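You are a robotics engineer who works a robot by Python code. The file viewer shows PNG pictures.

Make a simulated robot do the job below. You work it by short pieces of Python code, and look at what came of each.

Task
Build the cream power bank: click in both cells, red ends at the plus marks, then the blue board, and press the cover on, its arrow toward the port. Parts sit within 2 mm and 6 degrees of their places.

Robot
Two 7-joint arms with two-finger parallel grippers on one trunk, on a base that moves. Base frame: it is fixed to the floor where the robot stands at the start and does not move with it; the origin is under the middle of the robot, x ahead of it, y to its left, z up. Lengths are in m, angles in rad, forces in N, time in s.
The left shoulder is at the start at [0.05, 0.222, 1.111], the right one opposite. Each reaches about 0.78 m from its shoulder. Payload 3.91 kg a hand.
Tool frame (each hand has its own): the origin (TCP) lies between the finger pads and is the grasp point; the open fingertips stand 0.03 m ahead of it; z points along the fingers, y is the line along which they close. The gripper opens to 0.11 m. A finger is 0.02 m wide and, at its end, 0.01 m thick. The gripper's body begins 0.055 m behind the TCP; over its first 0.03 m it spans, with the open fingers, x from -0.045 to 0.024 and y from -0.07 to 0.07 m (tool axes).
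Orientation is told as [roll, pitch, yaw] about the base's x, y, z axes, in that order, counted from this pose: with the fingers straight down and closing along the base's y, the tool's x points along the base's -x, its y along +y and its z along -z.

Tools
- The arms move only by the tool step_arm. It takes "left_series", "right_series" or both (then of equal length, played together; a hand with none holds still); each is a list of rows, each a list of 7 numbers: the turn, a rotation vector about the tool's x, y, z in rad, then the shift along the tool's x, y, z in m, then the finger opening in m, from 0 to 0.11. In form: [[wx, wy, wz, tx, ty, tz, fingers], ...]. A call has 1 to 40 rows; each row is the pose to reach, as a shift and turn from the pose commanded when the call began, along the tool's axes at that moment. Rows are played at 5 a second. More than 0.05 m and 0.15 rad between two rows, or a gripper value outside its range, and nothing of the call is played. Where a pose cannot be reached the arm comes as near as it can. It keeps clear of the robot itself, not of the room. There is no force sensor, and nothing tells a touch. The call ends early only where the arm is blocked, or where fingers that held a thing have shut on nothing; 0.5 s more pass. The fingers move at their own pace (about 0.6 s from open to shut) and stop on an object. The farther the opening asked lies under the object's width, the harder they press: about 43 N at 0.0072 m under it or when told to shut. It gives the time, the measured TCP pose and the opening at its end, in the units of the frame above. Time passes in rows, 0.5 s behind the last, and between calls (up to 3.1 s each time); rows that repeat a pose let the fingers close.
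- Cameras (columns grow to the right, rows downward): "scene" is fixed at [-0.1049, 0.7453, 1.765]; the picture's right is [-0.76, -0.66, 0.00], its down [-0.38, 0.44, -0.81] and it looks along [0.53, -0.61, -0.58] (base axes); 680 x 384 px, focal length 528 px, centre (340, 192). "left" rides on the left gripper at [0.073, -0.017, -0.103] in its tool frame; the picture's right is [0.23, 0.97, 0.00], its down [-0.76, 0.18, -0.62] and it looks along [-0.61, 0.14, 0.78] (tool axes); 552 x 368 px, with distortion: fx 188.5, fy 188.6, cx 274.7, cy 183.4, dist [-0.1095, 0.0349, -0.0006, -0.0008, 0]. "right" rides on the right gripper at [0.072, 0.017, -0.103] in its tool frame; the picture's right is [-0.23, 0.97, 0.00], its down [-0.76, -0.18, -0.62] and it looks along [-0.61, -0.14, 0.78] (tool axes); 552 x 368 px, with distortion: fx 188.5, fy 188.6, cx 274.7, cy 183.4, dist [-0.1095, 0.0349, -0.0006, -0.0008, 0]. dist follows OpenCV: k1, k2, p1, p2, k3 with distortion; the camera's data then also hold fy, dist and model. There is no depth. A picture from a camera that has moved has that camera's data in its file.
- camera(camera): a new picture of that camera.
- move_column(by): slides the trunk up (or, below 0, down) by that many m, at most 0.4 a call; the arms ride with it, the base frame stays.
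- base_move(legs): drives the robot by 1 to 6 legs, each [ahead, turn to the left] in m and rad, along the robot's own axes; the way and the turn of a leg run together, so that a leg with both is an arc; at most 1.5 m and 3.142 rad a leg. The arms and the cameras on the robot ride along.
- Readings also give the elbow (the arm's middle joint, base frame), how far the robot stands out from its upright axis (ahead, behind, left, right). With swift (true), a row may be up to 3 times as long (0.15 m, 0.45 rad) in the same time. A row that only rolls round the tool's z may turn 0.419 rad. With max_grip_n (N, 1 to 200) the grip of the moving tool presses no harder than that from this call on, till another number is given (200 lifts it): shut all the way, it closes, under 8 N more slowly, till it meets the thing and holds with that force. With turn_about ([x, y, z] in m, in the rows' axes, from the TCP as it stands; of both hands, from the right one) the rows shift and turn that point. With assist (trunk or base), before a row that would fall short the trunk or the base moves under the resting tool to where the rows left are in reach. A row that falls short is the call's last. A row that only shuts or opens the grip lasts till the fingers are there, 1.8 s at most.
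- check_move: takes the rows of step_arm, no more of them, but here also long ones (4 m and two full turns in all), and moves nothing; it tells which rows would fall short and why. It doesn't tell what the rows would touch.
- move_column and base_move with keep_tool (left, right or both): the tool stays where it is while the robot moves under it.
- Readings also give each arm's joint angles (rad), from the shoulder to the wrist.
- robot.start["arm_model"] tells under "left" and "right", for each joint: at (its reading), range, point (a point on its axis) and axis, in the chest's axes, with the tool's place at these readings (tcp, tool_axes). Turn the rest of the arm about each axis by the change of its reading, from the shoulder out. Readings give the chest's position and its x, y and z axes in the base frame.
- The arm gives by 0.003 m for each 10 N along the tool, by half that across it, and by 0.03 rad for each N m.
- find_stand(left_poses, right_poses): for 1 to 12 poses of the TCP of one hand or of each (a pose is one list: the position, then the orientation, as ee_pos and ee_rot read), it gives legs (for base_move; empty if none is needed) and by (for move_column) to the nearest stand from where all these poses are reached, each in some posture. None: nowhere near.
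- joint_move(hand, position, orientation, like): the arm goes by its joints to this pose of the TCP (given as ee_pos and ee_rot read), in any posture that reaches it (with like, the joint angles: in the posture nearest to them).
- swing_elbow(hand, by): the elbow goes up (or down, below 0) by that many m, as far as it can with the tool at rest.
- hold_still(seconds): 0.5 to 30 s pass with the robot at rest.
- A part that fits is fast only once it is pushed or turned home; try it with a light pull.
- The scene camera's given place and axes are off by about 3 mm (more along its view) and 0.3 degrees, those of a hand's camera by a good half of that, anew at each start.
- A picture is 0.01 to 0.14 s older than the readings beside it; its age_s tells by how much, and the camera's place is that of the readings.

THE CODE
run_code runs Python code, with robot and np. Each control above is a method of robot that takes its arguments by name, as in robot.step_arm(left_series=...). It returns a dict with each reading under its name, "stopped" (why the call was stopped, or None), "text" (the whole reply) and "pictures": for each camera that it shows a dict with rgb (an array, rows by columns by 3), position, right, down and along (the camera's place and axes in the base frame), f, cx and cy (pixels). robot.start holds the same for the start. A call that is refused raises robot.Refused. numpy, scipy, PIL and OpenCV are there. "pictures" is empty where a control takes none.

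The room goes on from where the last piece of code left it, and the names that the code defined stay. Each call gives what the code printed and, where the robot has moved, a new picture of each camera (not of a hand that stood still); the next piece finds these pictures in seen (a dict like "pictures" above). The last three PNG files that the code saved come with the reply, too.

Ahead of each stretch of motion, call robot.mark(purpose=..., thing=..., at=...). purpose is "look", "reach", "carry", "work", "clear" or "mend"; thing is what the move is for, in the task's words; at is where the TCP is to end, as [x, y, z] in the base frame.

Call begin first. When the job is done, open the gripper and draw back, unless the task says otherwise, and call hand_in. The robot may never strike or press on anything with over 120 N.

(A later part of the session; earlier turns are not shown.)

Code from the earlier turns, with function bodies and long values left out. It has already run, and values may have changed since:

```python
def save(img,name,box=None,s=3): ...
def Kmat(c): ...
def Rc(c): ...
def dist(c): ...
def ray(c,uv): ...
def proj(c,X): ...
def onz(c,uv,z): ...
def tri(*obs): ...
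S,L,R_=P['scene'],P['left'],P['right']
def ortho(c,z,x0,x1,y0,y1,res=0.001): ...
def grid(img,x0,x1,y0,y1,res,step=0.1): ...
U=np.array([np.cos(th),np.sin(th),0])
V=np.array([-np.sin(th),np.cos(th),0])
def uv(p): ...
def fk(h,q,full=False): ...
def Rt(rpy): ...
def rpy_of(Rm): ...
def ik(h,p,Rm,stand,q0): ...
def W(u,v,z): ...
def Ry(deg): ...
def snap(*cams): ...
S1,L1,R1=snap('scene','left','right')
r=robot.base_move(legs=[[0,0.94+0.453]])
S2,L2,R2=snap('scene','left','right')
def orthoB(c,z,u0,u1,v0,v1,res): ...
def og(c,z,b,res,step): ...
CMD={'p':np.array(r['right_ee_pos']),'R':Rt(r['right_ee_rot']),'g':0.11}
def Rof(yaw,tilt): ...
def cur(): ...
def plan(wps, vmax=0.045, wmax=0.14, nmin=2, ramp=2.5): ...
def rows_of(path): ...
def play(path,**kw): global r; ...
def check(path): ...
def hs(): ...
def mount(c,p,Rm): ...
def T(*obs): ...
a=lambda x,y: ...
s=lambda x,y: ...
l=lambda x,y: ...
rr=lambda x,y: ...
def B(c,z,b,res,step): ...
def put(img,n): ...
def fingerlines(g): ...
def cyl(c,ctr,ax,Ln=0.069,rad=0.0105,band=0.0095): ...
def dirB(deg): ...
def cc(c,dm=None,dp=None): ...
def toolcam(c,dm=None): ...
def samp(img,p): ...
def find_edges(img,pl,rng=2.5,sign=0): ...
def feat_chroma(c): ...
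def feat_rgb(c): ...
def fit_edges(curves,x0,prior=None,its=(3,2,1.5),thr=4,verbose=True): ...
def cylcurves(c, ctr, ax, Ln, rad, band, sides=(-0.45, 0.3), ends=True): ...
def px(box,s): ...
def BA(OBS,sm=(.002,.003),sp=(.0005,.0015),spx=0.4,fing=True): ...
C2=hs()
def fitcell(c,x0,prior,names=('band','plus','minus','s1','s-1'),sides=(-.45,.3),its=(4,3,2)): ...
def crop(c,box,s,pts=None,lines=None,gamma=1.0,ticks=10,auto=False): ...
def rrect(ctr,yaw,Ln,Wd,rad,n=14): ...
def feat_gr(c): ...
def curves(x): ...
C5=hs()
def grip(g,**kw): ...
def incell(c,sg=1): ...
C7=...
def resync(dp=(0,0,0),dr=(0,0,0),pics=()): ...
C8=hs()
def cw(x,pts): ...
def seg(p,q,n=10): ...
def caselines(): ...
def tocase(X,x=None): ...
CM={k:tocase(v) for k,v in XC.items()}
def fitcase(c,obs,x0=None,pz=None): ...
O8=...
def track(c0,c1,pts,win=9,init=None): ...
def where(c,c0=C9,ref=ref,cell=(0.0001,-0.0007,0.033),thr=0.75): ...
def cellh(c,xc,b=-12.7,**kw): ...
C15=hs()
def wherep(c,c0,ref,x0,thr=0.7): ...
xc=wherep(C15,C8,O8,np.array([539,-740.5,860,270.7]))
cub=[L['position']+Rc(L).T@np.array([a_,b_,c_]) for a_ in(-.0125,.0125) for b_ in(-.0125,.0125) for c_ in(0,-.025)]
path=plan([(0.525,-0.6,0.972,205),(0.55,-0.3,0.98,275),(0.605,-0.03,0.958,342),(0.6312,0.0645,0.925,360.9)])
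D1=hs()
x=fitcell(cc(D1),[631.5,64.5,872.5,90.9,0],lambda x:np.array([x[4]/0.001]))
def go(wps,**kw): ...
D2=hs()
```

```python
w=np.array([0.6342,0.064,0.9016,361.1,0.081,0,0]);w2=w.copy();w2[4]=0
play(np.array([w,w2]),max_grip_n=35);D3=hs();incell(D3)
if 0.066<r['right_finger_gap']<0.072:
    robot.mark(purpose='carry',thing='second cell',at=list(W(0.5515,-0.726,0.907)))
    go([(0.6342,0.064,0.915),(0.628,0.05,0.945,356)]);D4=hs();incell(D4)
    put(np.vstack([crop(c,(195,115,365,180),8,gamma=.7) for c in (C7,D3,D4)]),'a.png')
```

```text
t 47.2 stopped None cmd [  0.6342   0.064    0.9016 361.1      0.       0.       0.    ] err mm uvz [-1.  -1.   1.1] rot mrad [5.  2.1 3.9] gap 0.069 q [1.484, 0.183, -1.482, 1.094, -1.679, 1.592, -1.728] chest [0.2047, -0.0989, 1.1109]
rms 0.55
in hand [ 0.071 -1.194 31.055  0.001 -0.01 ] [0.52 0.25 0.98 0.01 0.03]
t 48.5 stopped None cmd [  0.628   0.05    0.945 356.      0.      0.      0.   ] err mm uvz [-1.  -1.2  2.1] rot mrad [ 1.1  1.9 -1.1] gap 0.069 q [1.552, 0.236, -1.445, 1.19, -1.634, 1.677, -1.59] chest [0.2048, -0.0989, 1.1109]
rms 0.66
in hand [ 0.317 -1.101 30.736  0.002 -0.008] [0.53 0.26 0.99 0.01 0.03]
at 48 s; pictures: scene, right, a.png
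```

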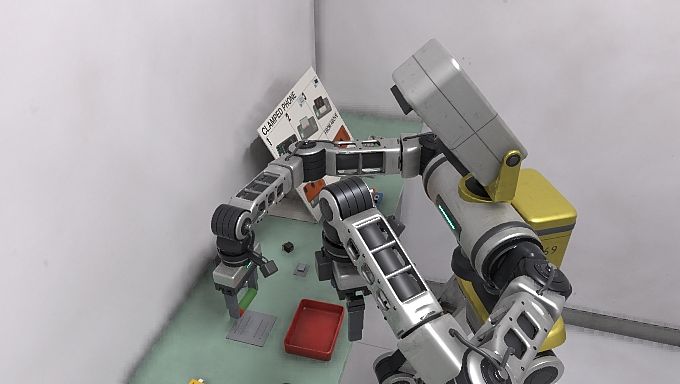

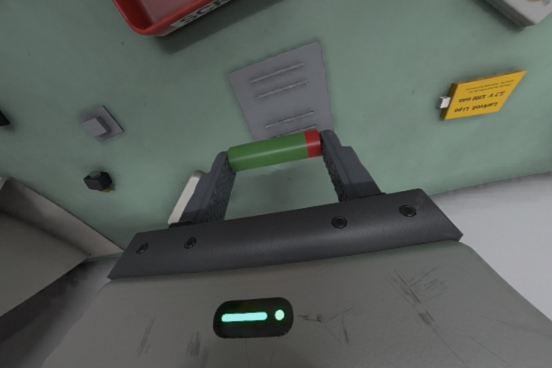

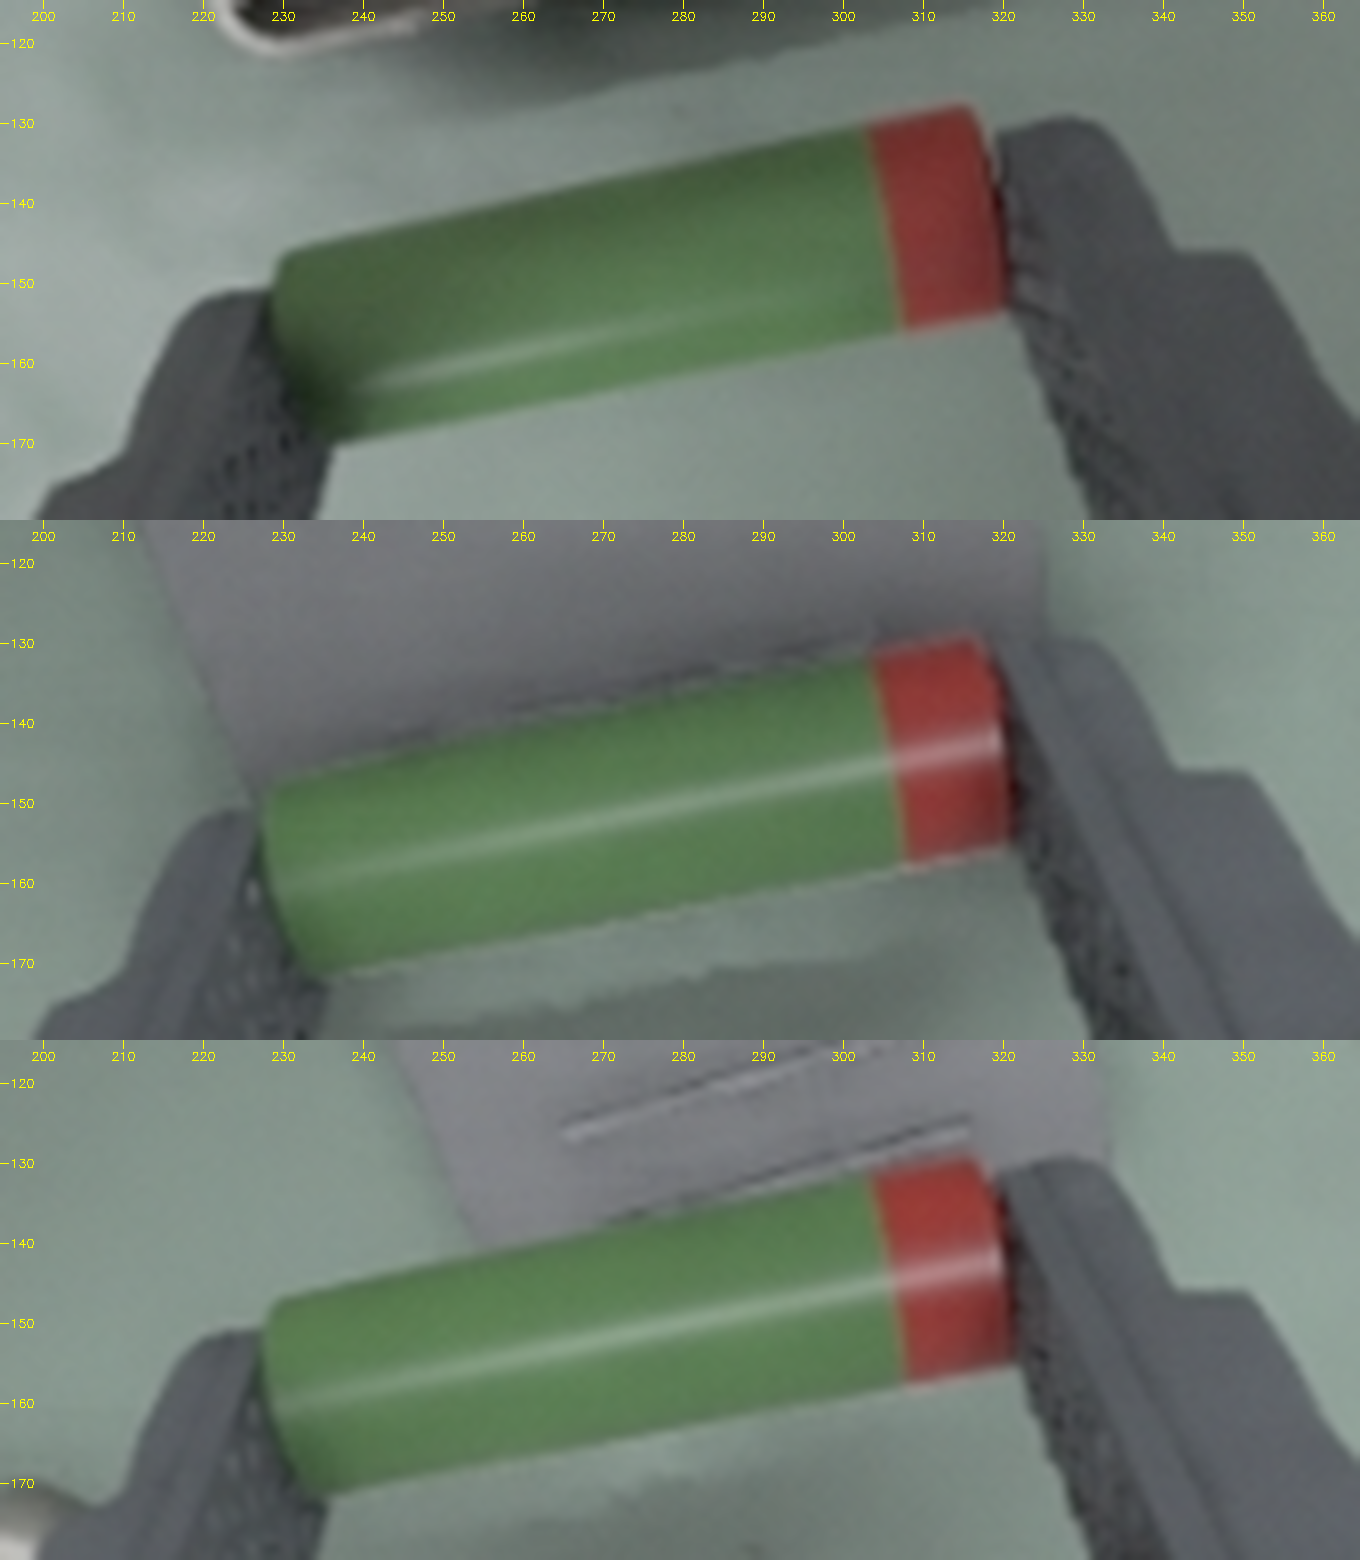

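```python
go([(0.59,-0.08,0.972,328),(0.545,-0.35,0.982,265),(0.535,-0.62,0.962,203),(0.545,-0.7258,0.929,180.6)]);D5=hs();xin=incell(D5);print(mount(D5,D5['cp'],D5['cR']))
CASE=np.array([538.9,-740.5,859.6,270.6])
put(crop(D5,(195,70,375,195),9,auto=True,gamma=.7,lines=[proj(cc(D5),cw(CASE,l_)) for l_ in caselines()]),'a.png')
put(crop(D5,(195,70,375,195),9,auto=True,gamma=.7),'b.png')
```

```text
t 53.9 stopped None cmd [  0.545   -0.7258   0.929  180.6      0.       0.       0.    ] err mm uvz [0.4 0.2 1.1] rot mrad [-3.  -2.   0.2] gap 0.069 q [1.557, 2.274, -1.541, 1.496, -1.566, 1.59, -0.258] chest [0.2032, -0.099, 1.1104]
rms 0.2
in hand [ 3.79  -1.898 22.492  0.    -0.003] [0.82 0.29 1.54 0.01 0.03]
(array([ 0.0732,  0.0168, -0.1036]), [[-0.2265, 0.974, -0.0025], [-0.7618, -0.1789, -0.6227], [-0.6069, -0.1392, 0.7825]])
at 54 s; pictures: scene, right, a.png, b.png
```

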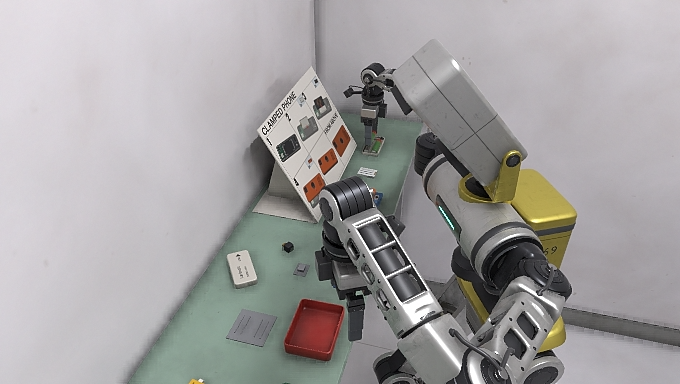

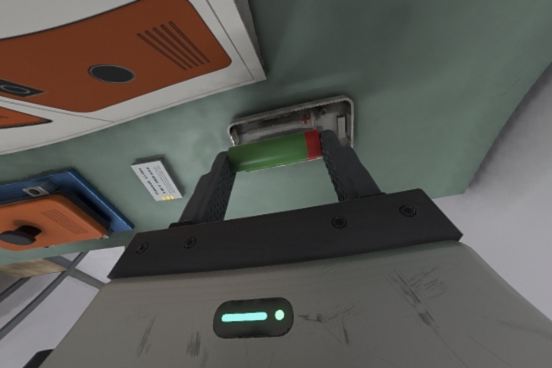

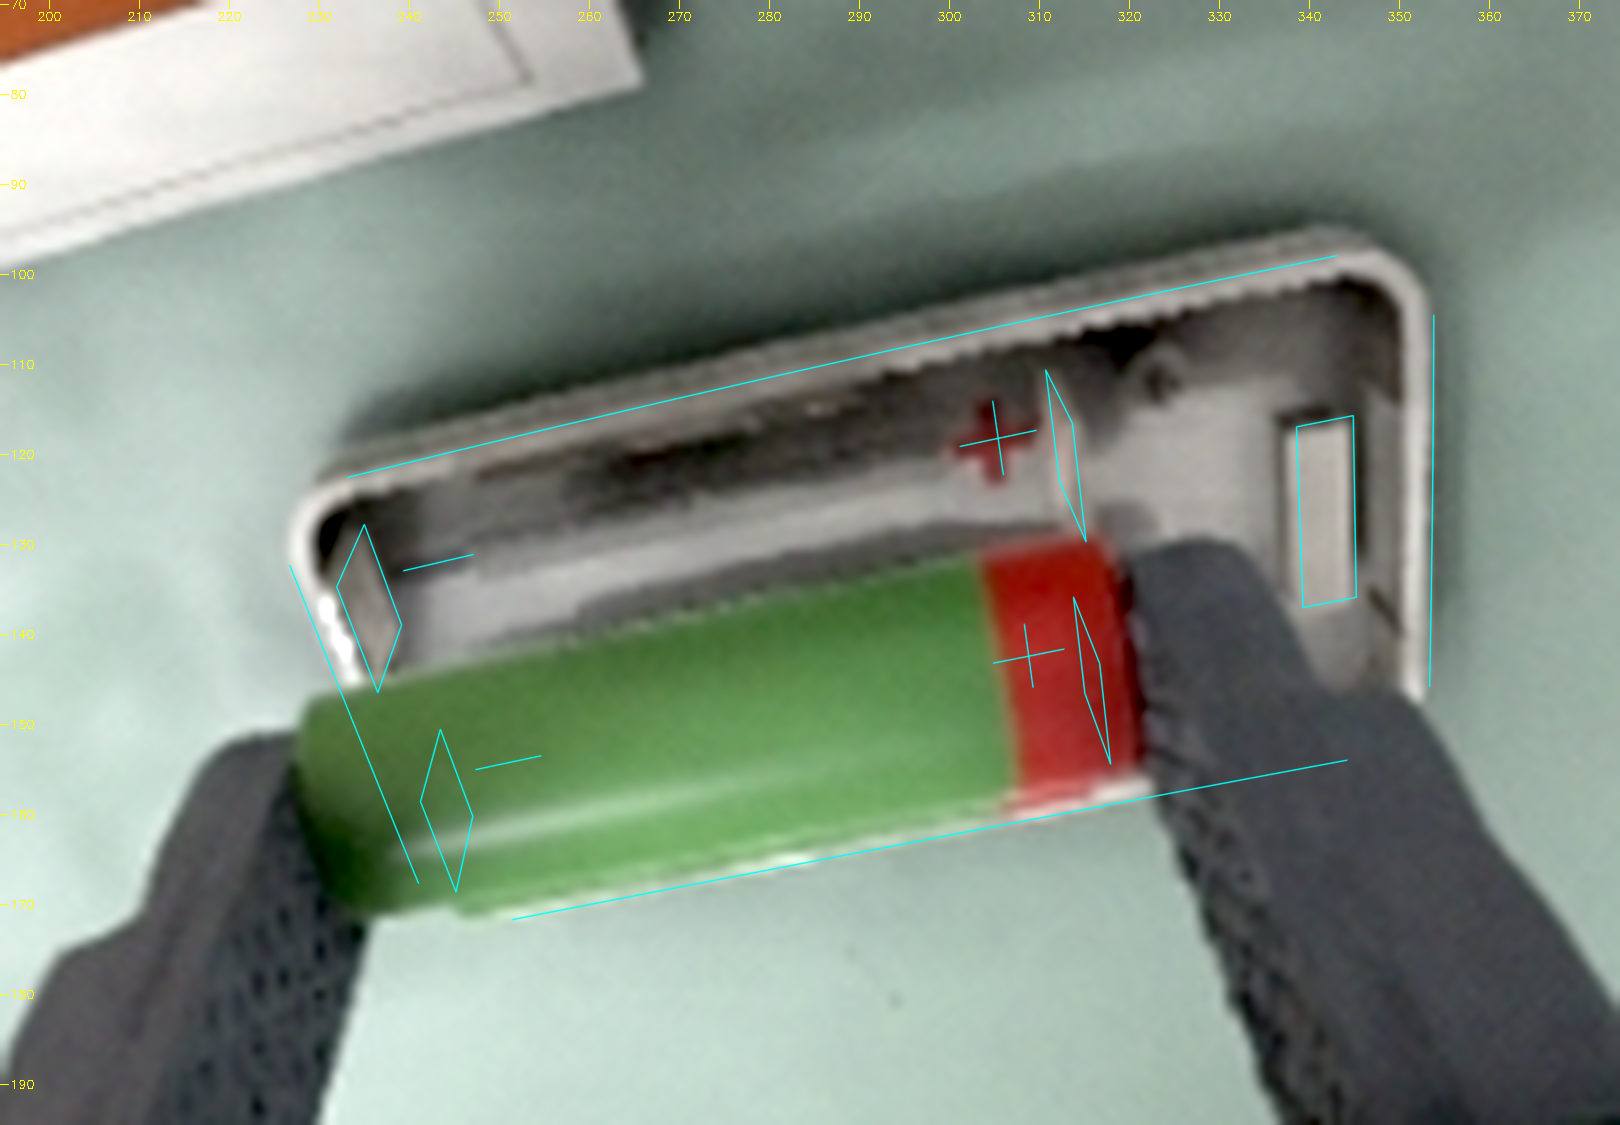

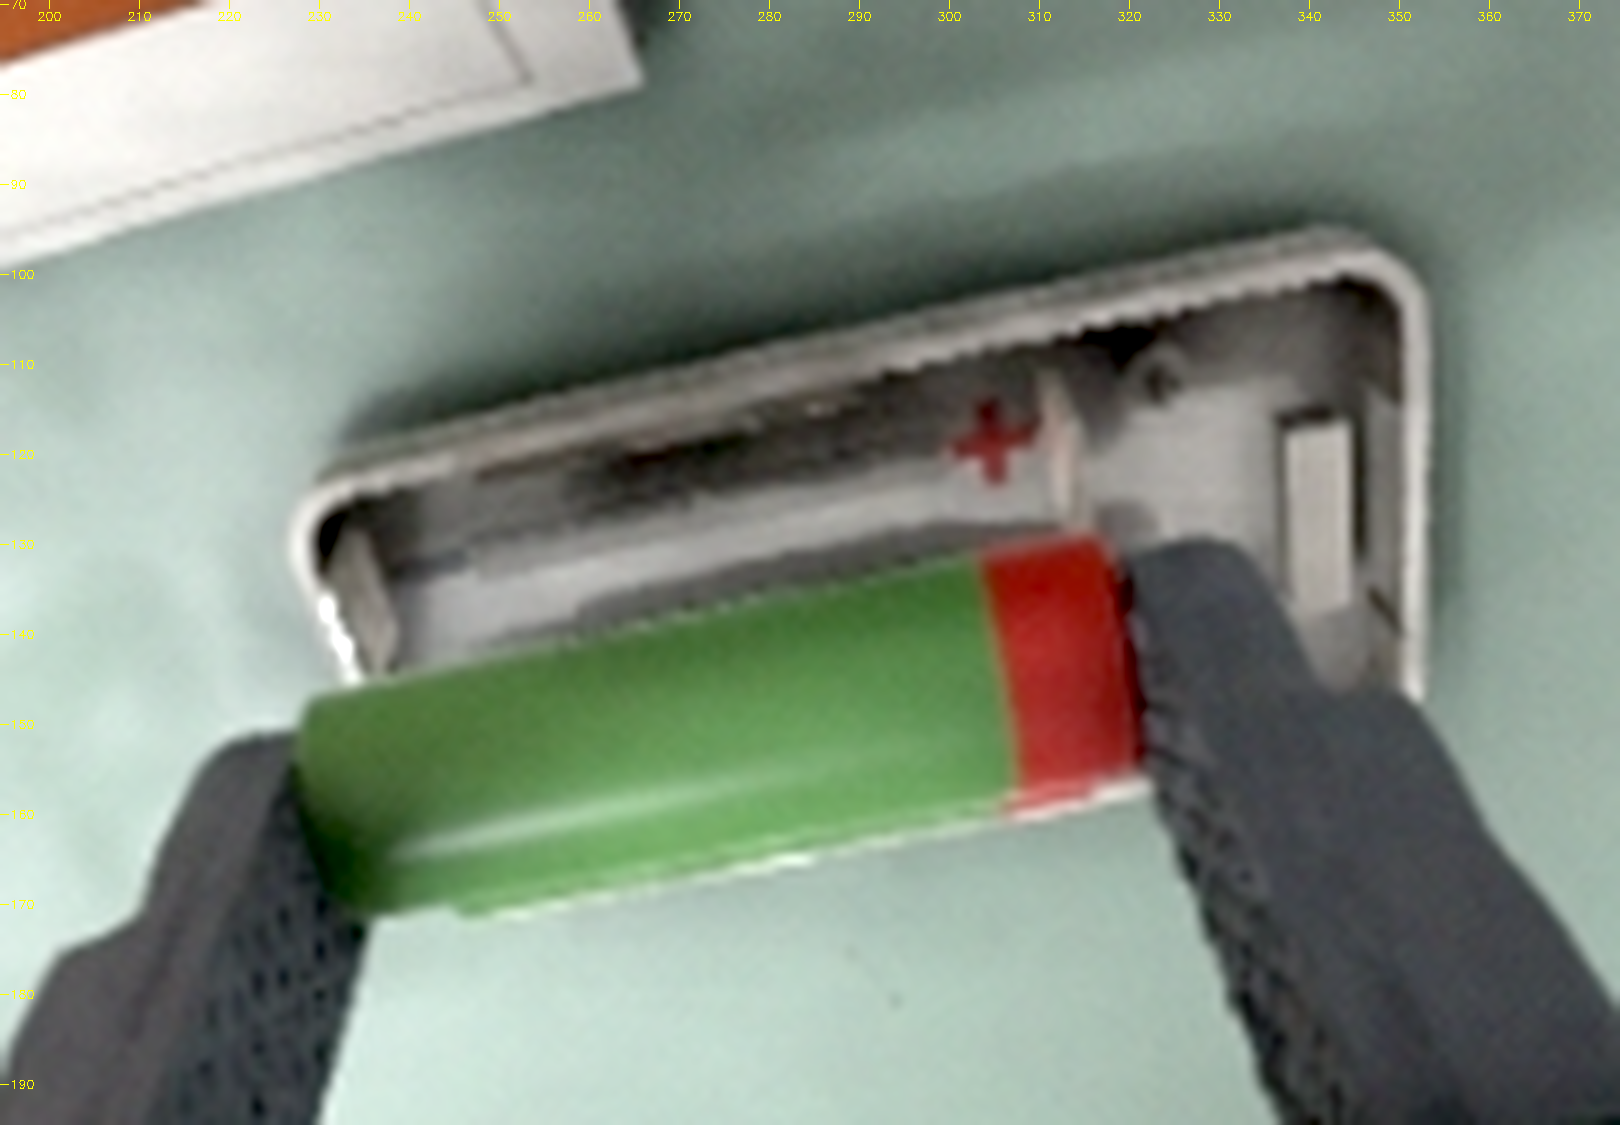

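```python
g5=px((195,70),9)
O5={k:g5(*v) for k,v in dict(plusF=(992,441),minusF_end=(468,558),ledge4=(1287,430),ledge3=(1348,417),ledge2=(1352,604),mFbaseFar=(357,525),mFbaseNear=(397,632)).items()}
x5=fitcase(cc(D5),O5,pz=1.5)
tgt=cw(x5,[-14.65,12.55,0])[0];tu,tv=tgt@U,tgt@V;print(tu,tv)
for k,p in dict(cFM=g5(312,505),cFP=g5(1395,275)).items(): O5[k]=p;CM[k]=tocase(onz(cc(D5),p,x5[2]*1e-3+0.0105),x5)
assert abs(tu-0.551)<0.001 and abs(tv+0.7252)<0.001
go([(tu,tv,0.9215,x5[3]-90),(tu,tv,0.9135)],vmax=0.008);D6=hs()
x6=wherep(D6,D5,O5,x5);print('cell in case',tocase(D6['cp']+D6['cR']@np.array([0.0002,-0.0007,0.031]),x6).round(1))
put(crop(D6,(195,85,375,195),9,auto=True,gamma=.7,lines=[proj(cc(D6),cw(x5,l_)) for l_ in caselines()]),'a.png')
```

```text
case [ 538.73 -739.88  859.48  270.73] rms 0.19
0.5510934005473859 -0.7250678249595035
t 55.3 stopped None cmd [  0.5511  -0.7251   0.9135 180.7312   0.       0.       0.    ] err mm uvz [ 0.7 -0.2 -0.9] rot mrad [-3.  -2.  -0.1] gap 0.069 q [1.585, 2.253, -1.592, 1.48, -1.581, 1.56, -0.255] chest [0.2046, -0.0987, 1.1109]
['minusF_end', 'ledge4', 'ledge3', 'ledge2', 'mFbaseFar', 'cFM', 'cFP']
case [ 539.71 -739.23  861.74  269.87] rms 1.45
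cell in case [-14.9  11.5  20.8]
at 55 s; pictures: scene, right, a.png
```

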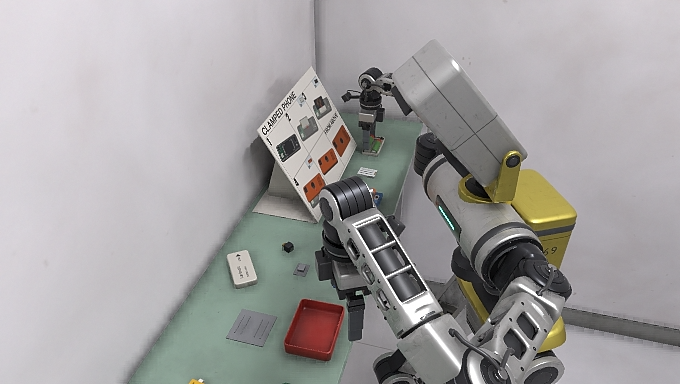

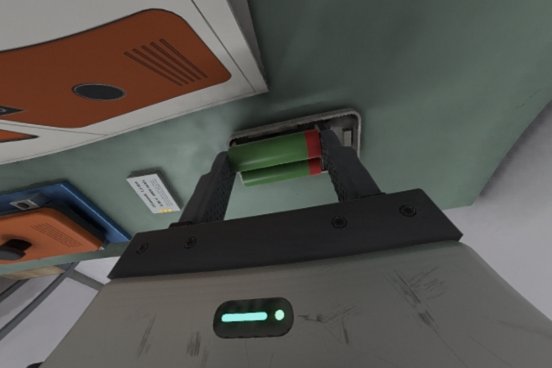

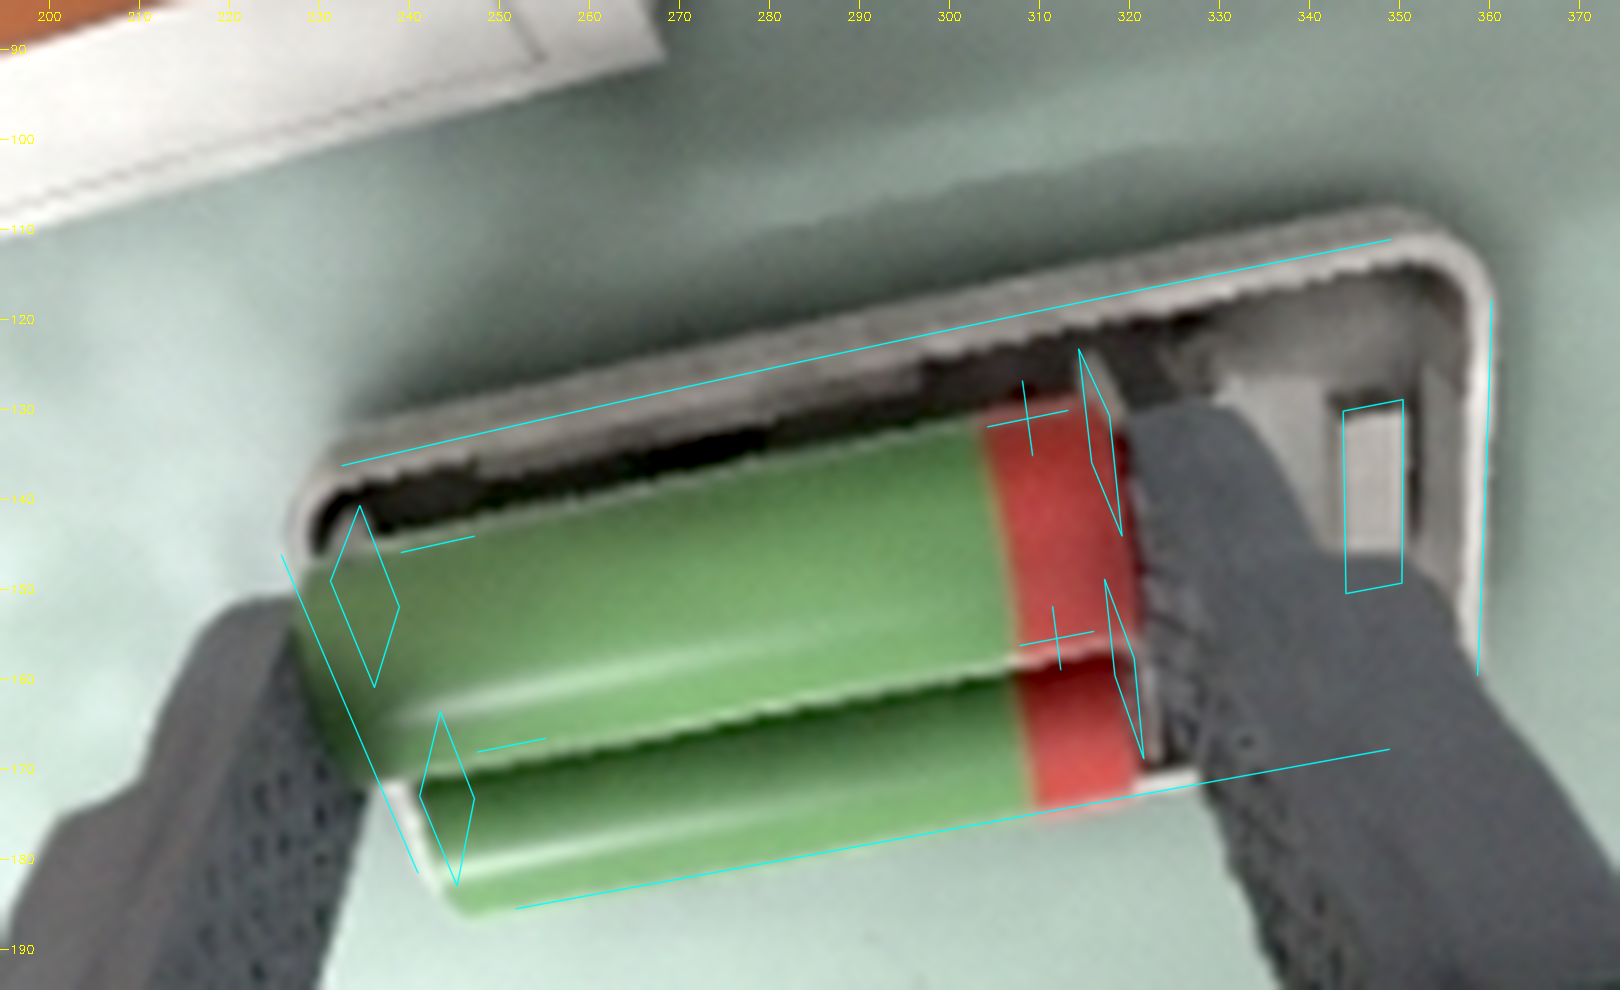

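```python
tu-=0.0003
robot.mark(purpose='work',thing='second cell',at=list(W(tu,tv,0.907)))
go([(tu,tv,0.9008)],vmax=0.006);D7=hs();print(mount(D7,D7['cp'],D7['cR']))
x7=x5+[-0.3,0,-6.2,0]
put(crop(D7,(195,85,375,195),9,auto=True,gamma=.7,lines=[proj(cc(D7),cw(x7,l_)) for l_ in caselines()]),'a.png')
```

```text
t 56.4 stopped None cmd [  0.5508  -0.7251   0.9008 180.7312   0.       0.       0.    ] err mm uvz [1.8 0.5 6.8] rot mrad [-1.  -3.  -2.1] gap 0.069 q [1.59, 2.255, -1.614, 1.477, -1.581, 1.536, -0.257] chest [0.203, -0.0972, 1.11]
(array([ 0.0724,  0.0178, -0.1105]), [[-0.2287, 0.9735, -0.0002], [-0.7646, -0.1798, -0.6189], [-0.6025, -0.1413, 0.7854]])
at 56 s; pictures: scene, right, a.png
```

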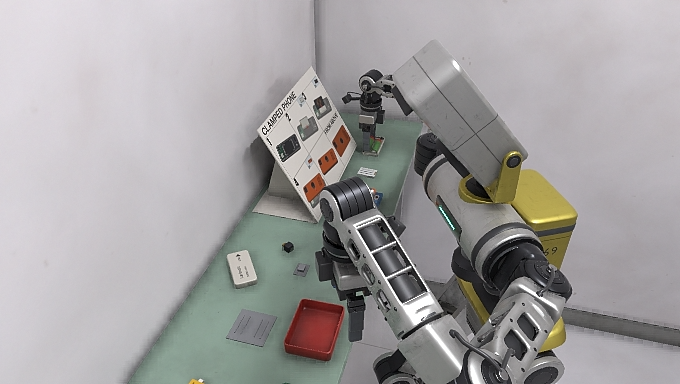

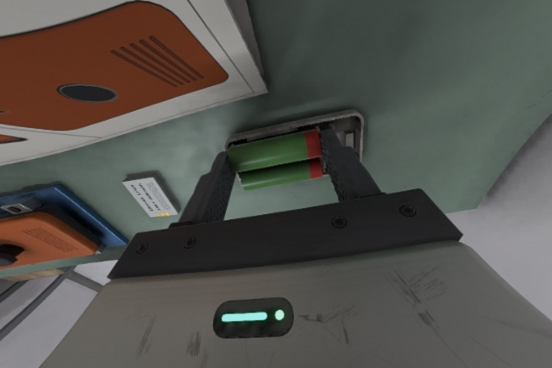

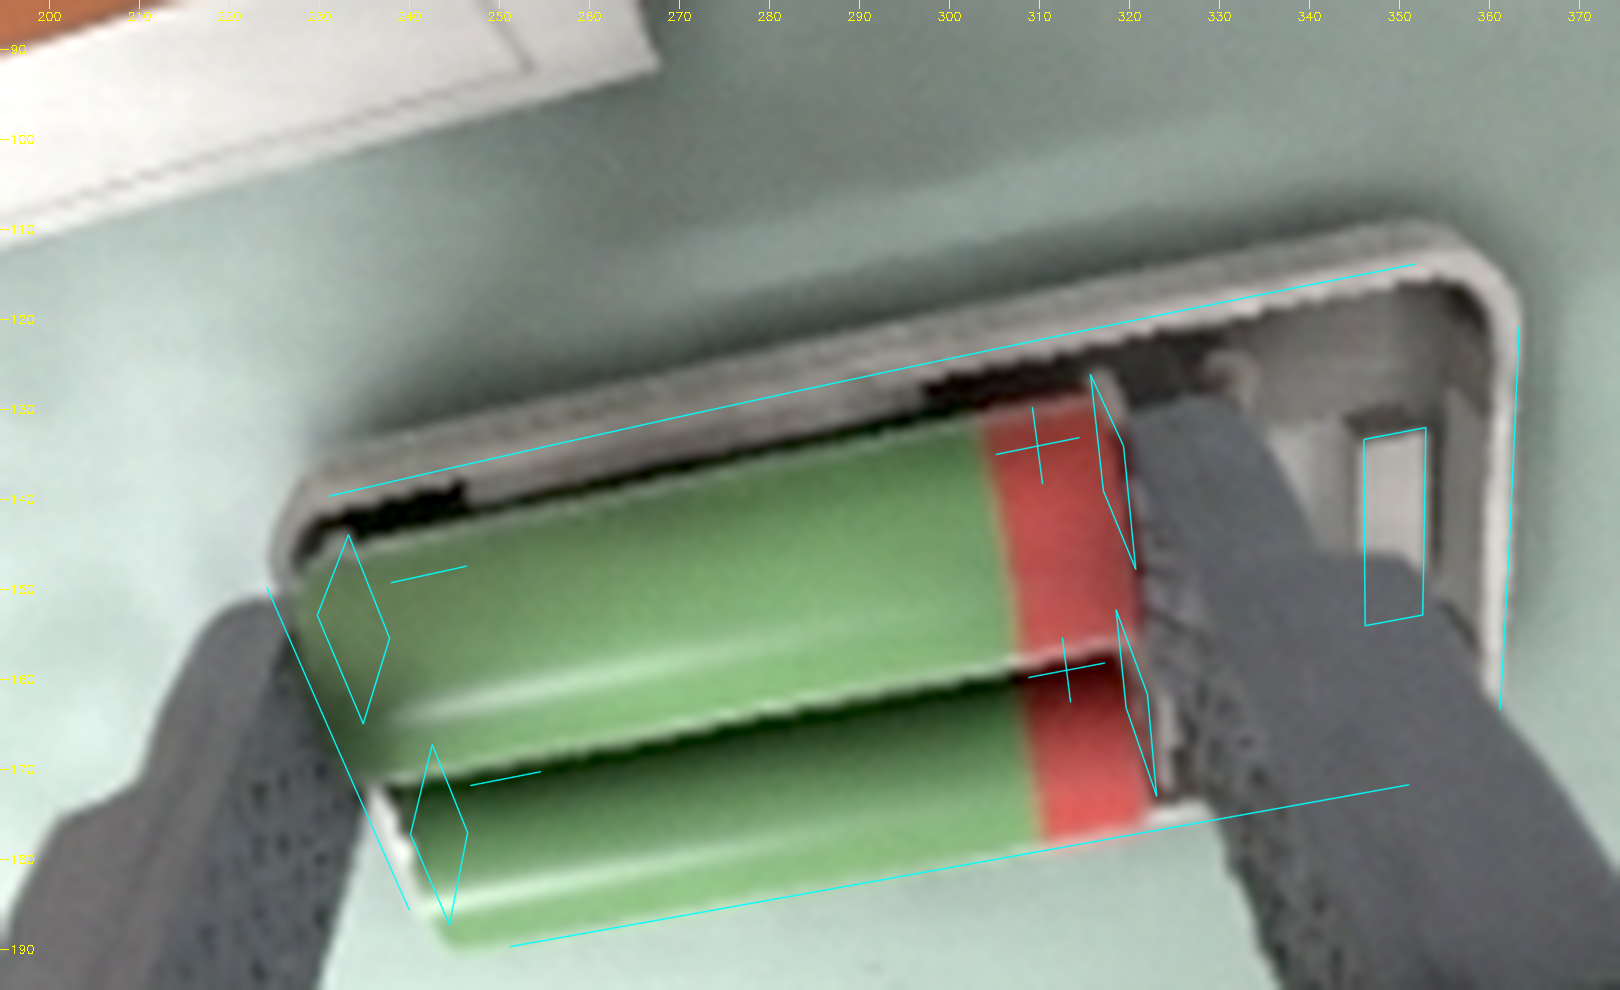

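```python
yw=CMD['yaw']
play(np.array([[tu,tv,0.9055,yw,0,0,0],[tu,tv,0.9055,yw,0.078,0,0]]))
assert r['right_finger_gap']>0.074
go([(tu,tv,0.9225,yw,0.078),(tu,tv,0.9255,yw,0.03)],vmax=0.015);D8=hs()
put(crop(D8,(195,85,375,195),9,auto=True,gamma=.7,lines=cyl(cc(D8),cw(x5,[-15,12.7,16.5])[0],dirB(x5[3]),0.07)+[proj(cc(D8),cw(x5,l_)) for l_ in caselines()[-5:]]),'a.png')
```

```text
t 57.2 stopped None cmd [  0.5508  -0.7251   0.9055 180.7312   0.078    0.       0.    ] err mm uvz [1.5 0.3 0.9] rot mrad [-1.  -3.  -4.1] gap 0.0778 q [1.588, 2.257, -1.618, 1.482, -1.58, 1.532, -0.253] chest [0.2037, -0.0985, 1.1086]
t 59.1 stopped None cmd [  0.5508  -0.7251   0.9255 180.7312   0.03     0.       0.    ] err mm uvz [0.2 0.1 0.2] rot mrad [ 4. -2. -3.] gap 0.0301 q [1.557, 2.257, -1.55, 1.48, -1.56, 1.581, -0.257] chest [0.2038, -0.0986, 1.1087]
at 59 s; pictures: scene, right, a.png
```

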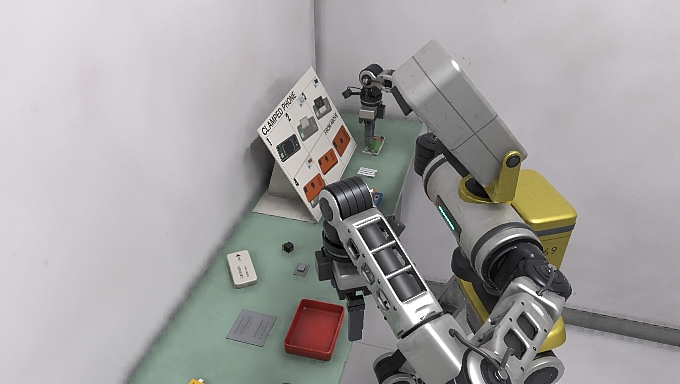

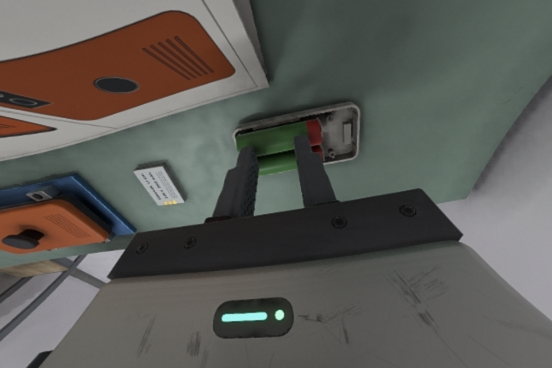

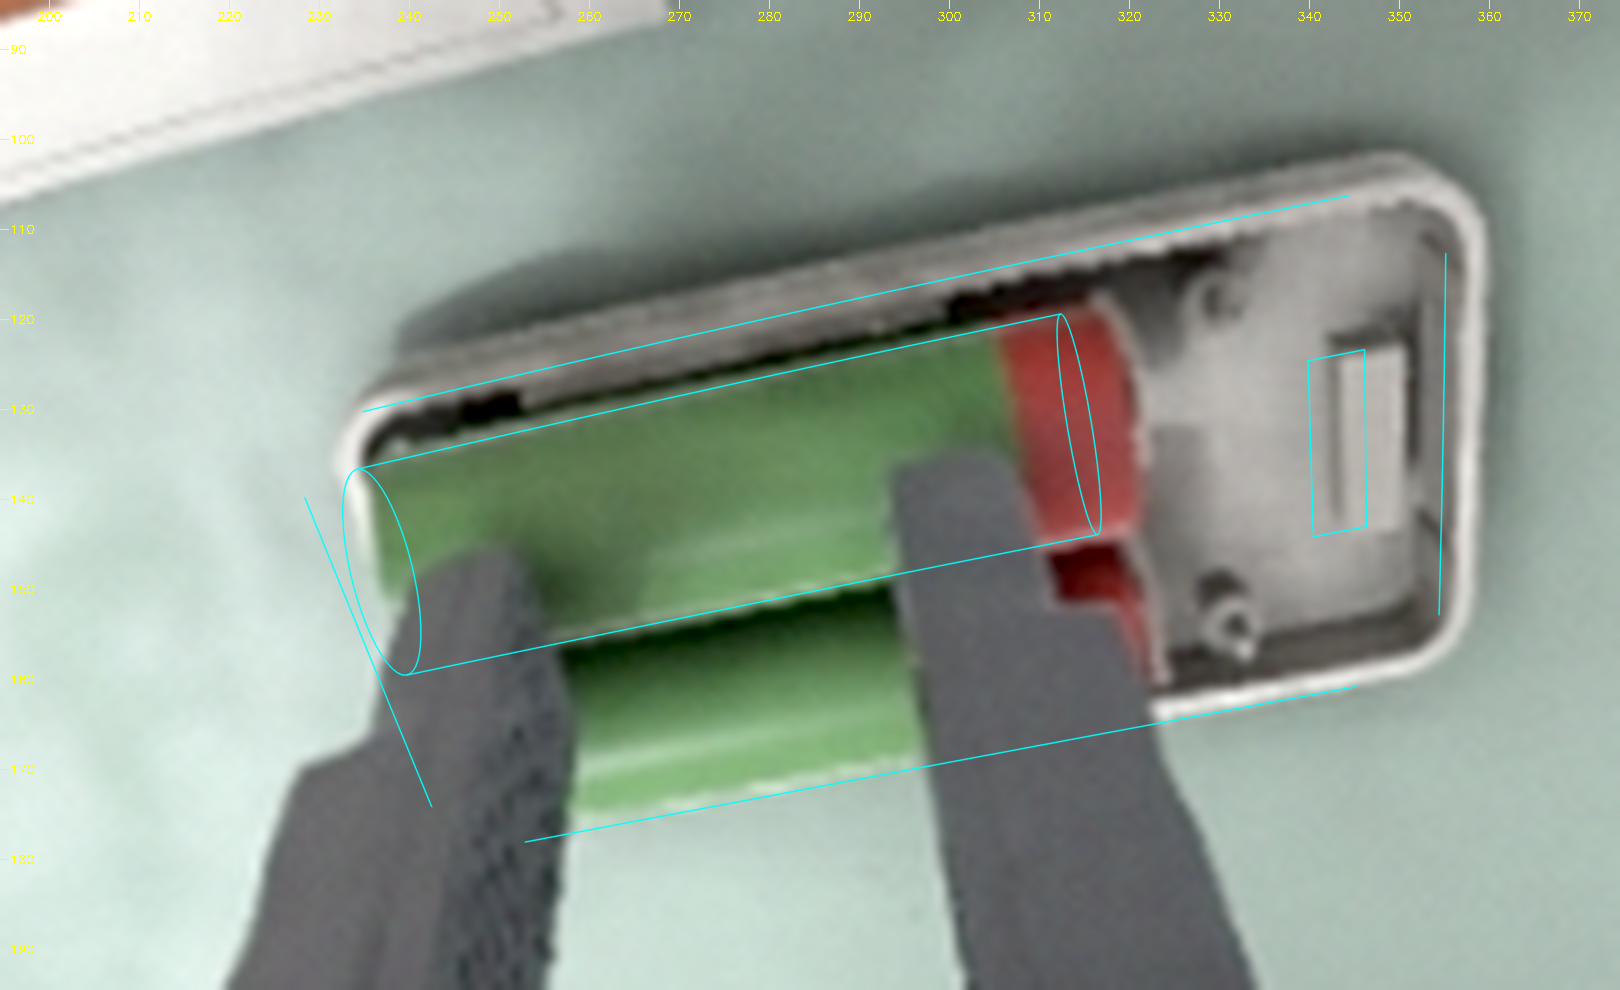

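```python
tu,tv=0.5514,-0.7286
go([(tu,tv,0.9205,yw),(tu,tv,0.9025)],vmax=0.007);D9=hs();print(mount(D9,D9['cp'],D9['cR']))
CASE=x5+[0.4,-3.8,0,0];x9_=CASE+[0,0,-9.7,0]
put(crop(D9,(195,85,375,195),9,auto=True,gamma=.7,lines=cyl(cc(D9),cw(x9_,[-15,12.7,10.6])[0],dirB(x5[3]),0.07)+[proj(cc(D9),cw(x9_,l_)) for l_ in caselines()[-5:]]),'a.png')
put(np.hstack([og(c,0.862,(0.425,0.495,-0.155,-0.085),0.0001,0.01) for c in (cc(R2),cc(R_))]),'b.png')
put(np.hstack([crop(S1,(328,270,356,296),24),crop(L,(203,119,234,145),24)]),'c.png')
```

```text
t 60.5 stopped None cmd [  0.5514  -0.7286   0.9025 180.7312   0.03     0.       0.    ] err mm uvz [ 1.   0.7 12.1] rot mrad [ -1.9 -13.   -3.1] gap 0.0303 q [1.607, 2.25, -1.609, 1.457, -1.59, 1.548, -0.271] chest [0.2041, -0.0977, 1.112]
(array([ 0.0713,  0.0183, -0.1143]), [[-0.2288, 0.9735, 0.0012], [-0.769, -0.18, -0.6134], [-0.5969, -0.1412, 0.7898]])
at 61 s; pictures: scene, right, a.png, b.png, c.png
```

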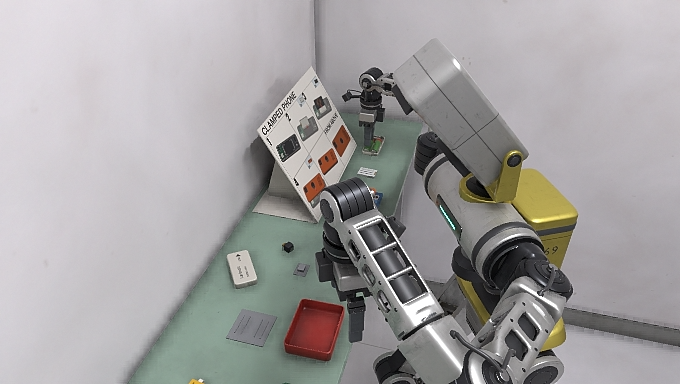

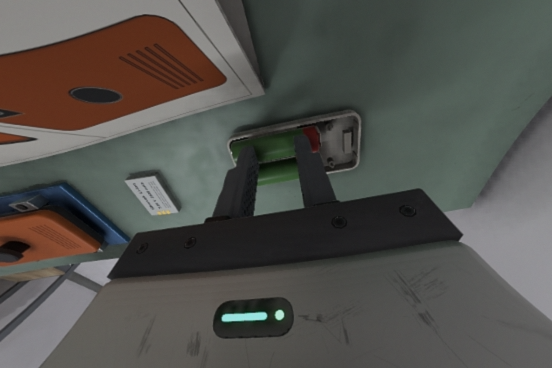

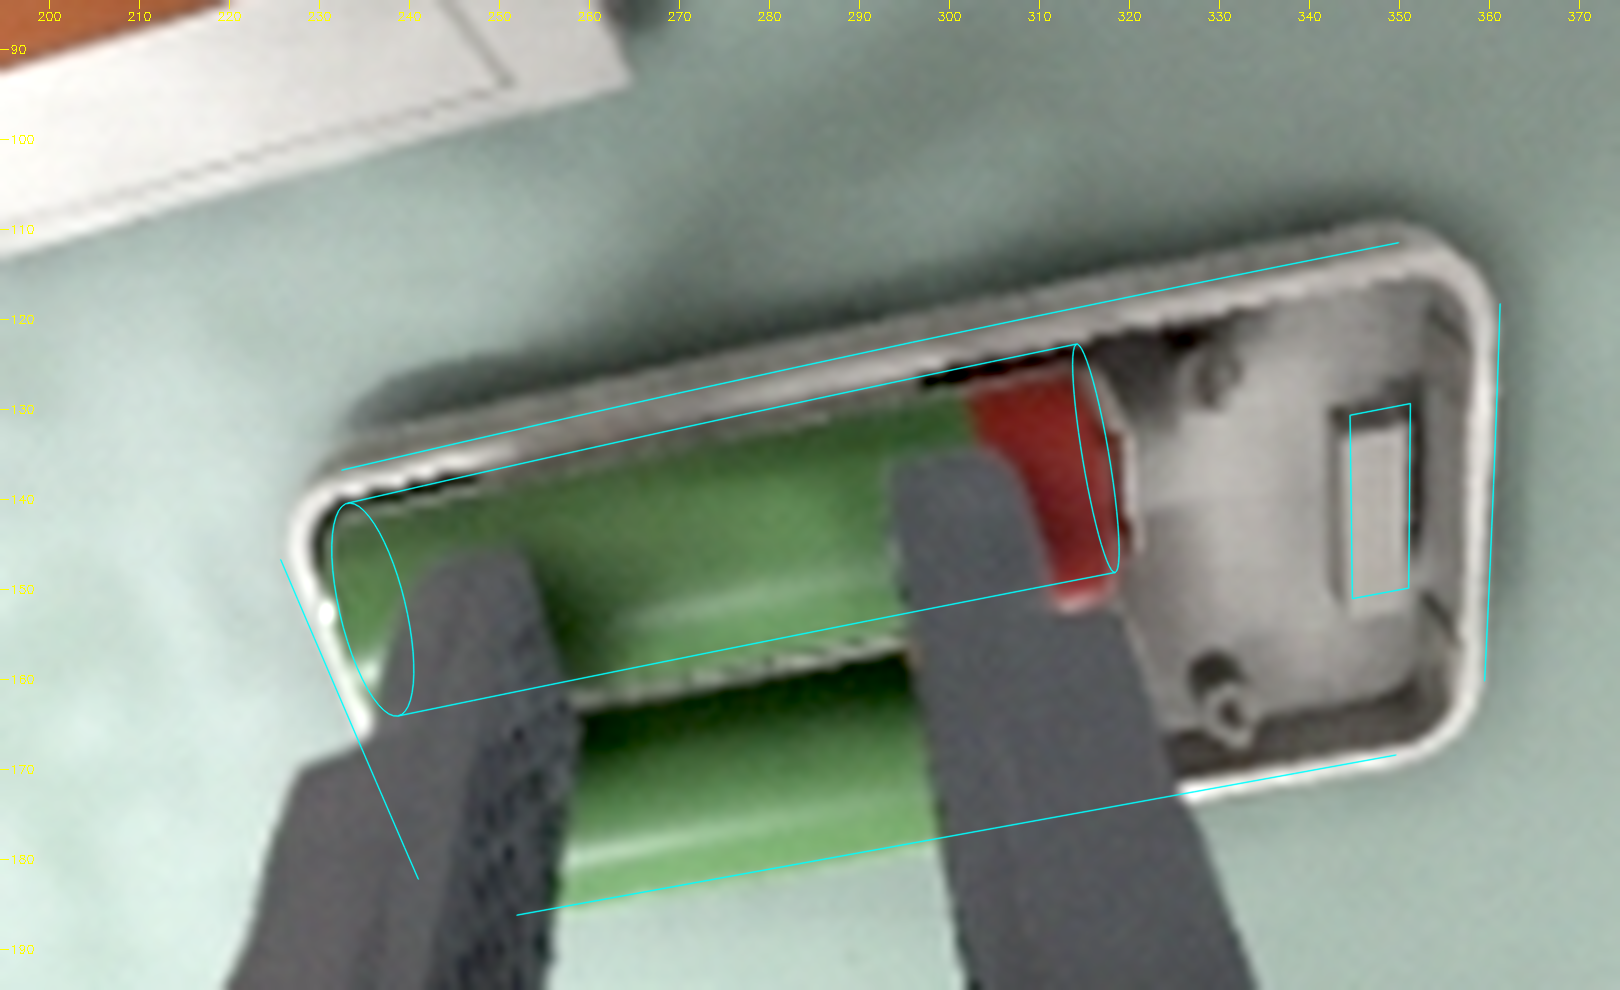

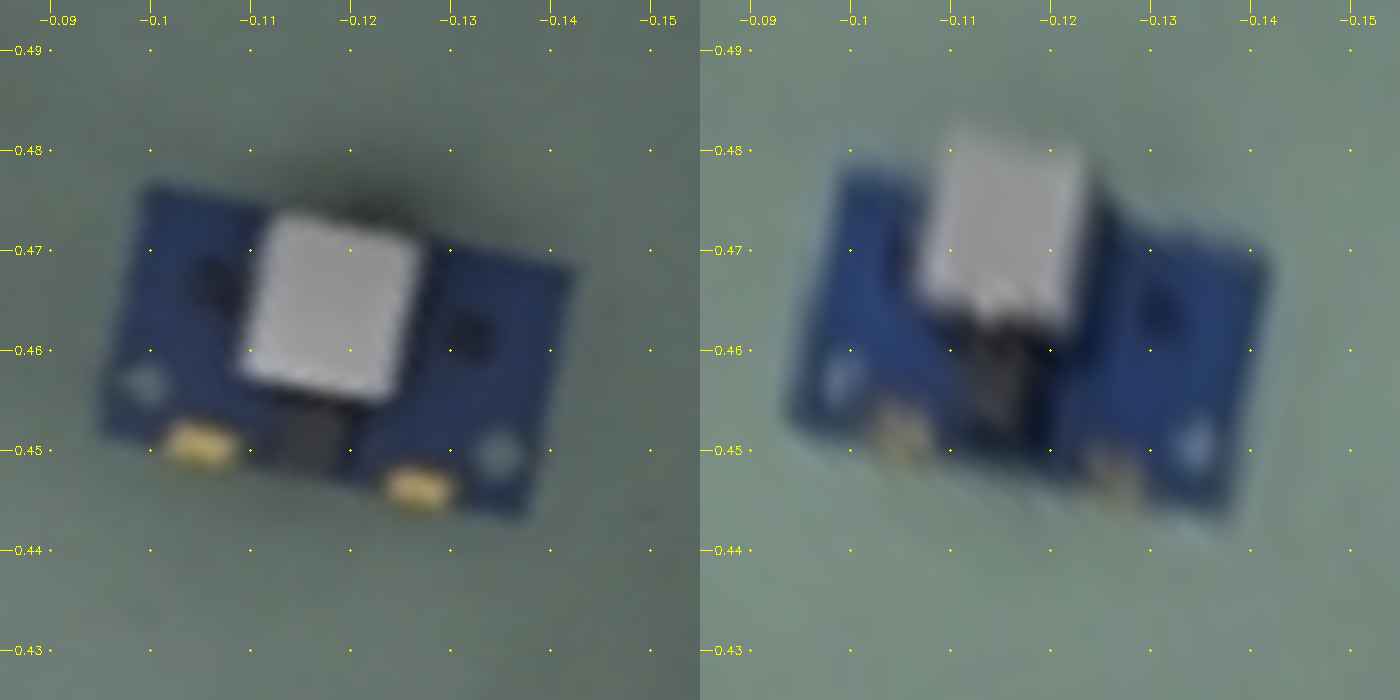

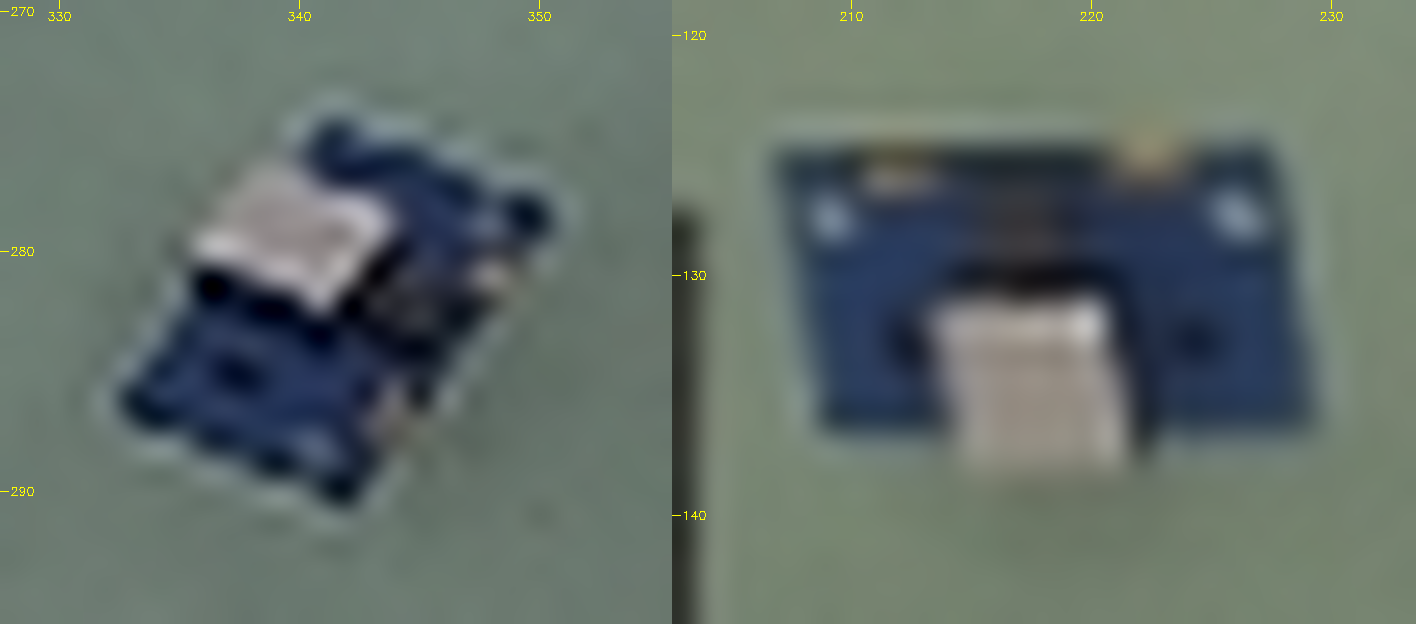

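```python
robot.mark(purpose='clear',thing='second cell',at=list(W(0.548,-0.727,0.935)))
go([(tu,tv,0.92,yw),(0.549,-0.7275,0.935,yw,0.032)],vmax=0.025);D10=hs();print(mount(D10,D10['cp'],D10['cR']))
x10=wherep(D10,D5,{k:O5[k] for k in ('ledge4','ledge3','ledge2','cFM','cFP')},CASE)
put(crop(D10,(205,85,375,185),9,auto=True,gamma=.7,lines=cyl(cc(D10),cw(x10,[-15,12.7,10.8])[0],dirB(x10[3]),0.07)+cyl(cc(D10),cw(x10,[-15,-12.7,10.8])[0],dirB(x10[3]),0.07)+[proj(cc(D10),cw(x10,l_)) for l_ in caselines()[-5:]]),'a.png')
put(crop(D10,(205,85,375,185),9,auto=True,gamma=.7),'b.png')
```

```text
t 61.8 stopped None cmd [  0.549   -0.7275   0.935  180.7312   0.032    0.       0.    ] err mm uvz [ 0.5 -1.7  0.1] rot mrad [ 1. -1. -3.] gap 0.0332 q [1.562, 2.258, -1.525, 1.47, -1.566, 1.607, -0.267] chest [0.2035, -0.0984, 1.1113]
(array([ 0.072 ,  0.0184, -0.1042]), [[-0.2305, 0.973, 0.0031], [-0.7623, -0.1787, -0.622], [-0.6047, -0.1457, 0.7829]])
['ledge4', 'ledge3', 'ledge2', 'cFM', 'cFP']
case [ 539.37 -742.3   860.76  270.39] rms 0.16
at 62 s; pictures: scene, right, a.png, b.png
```

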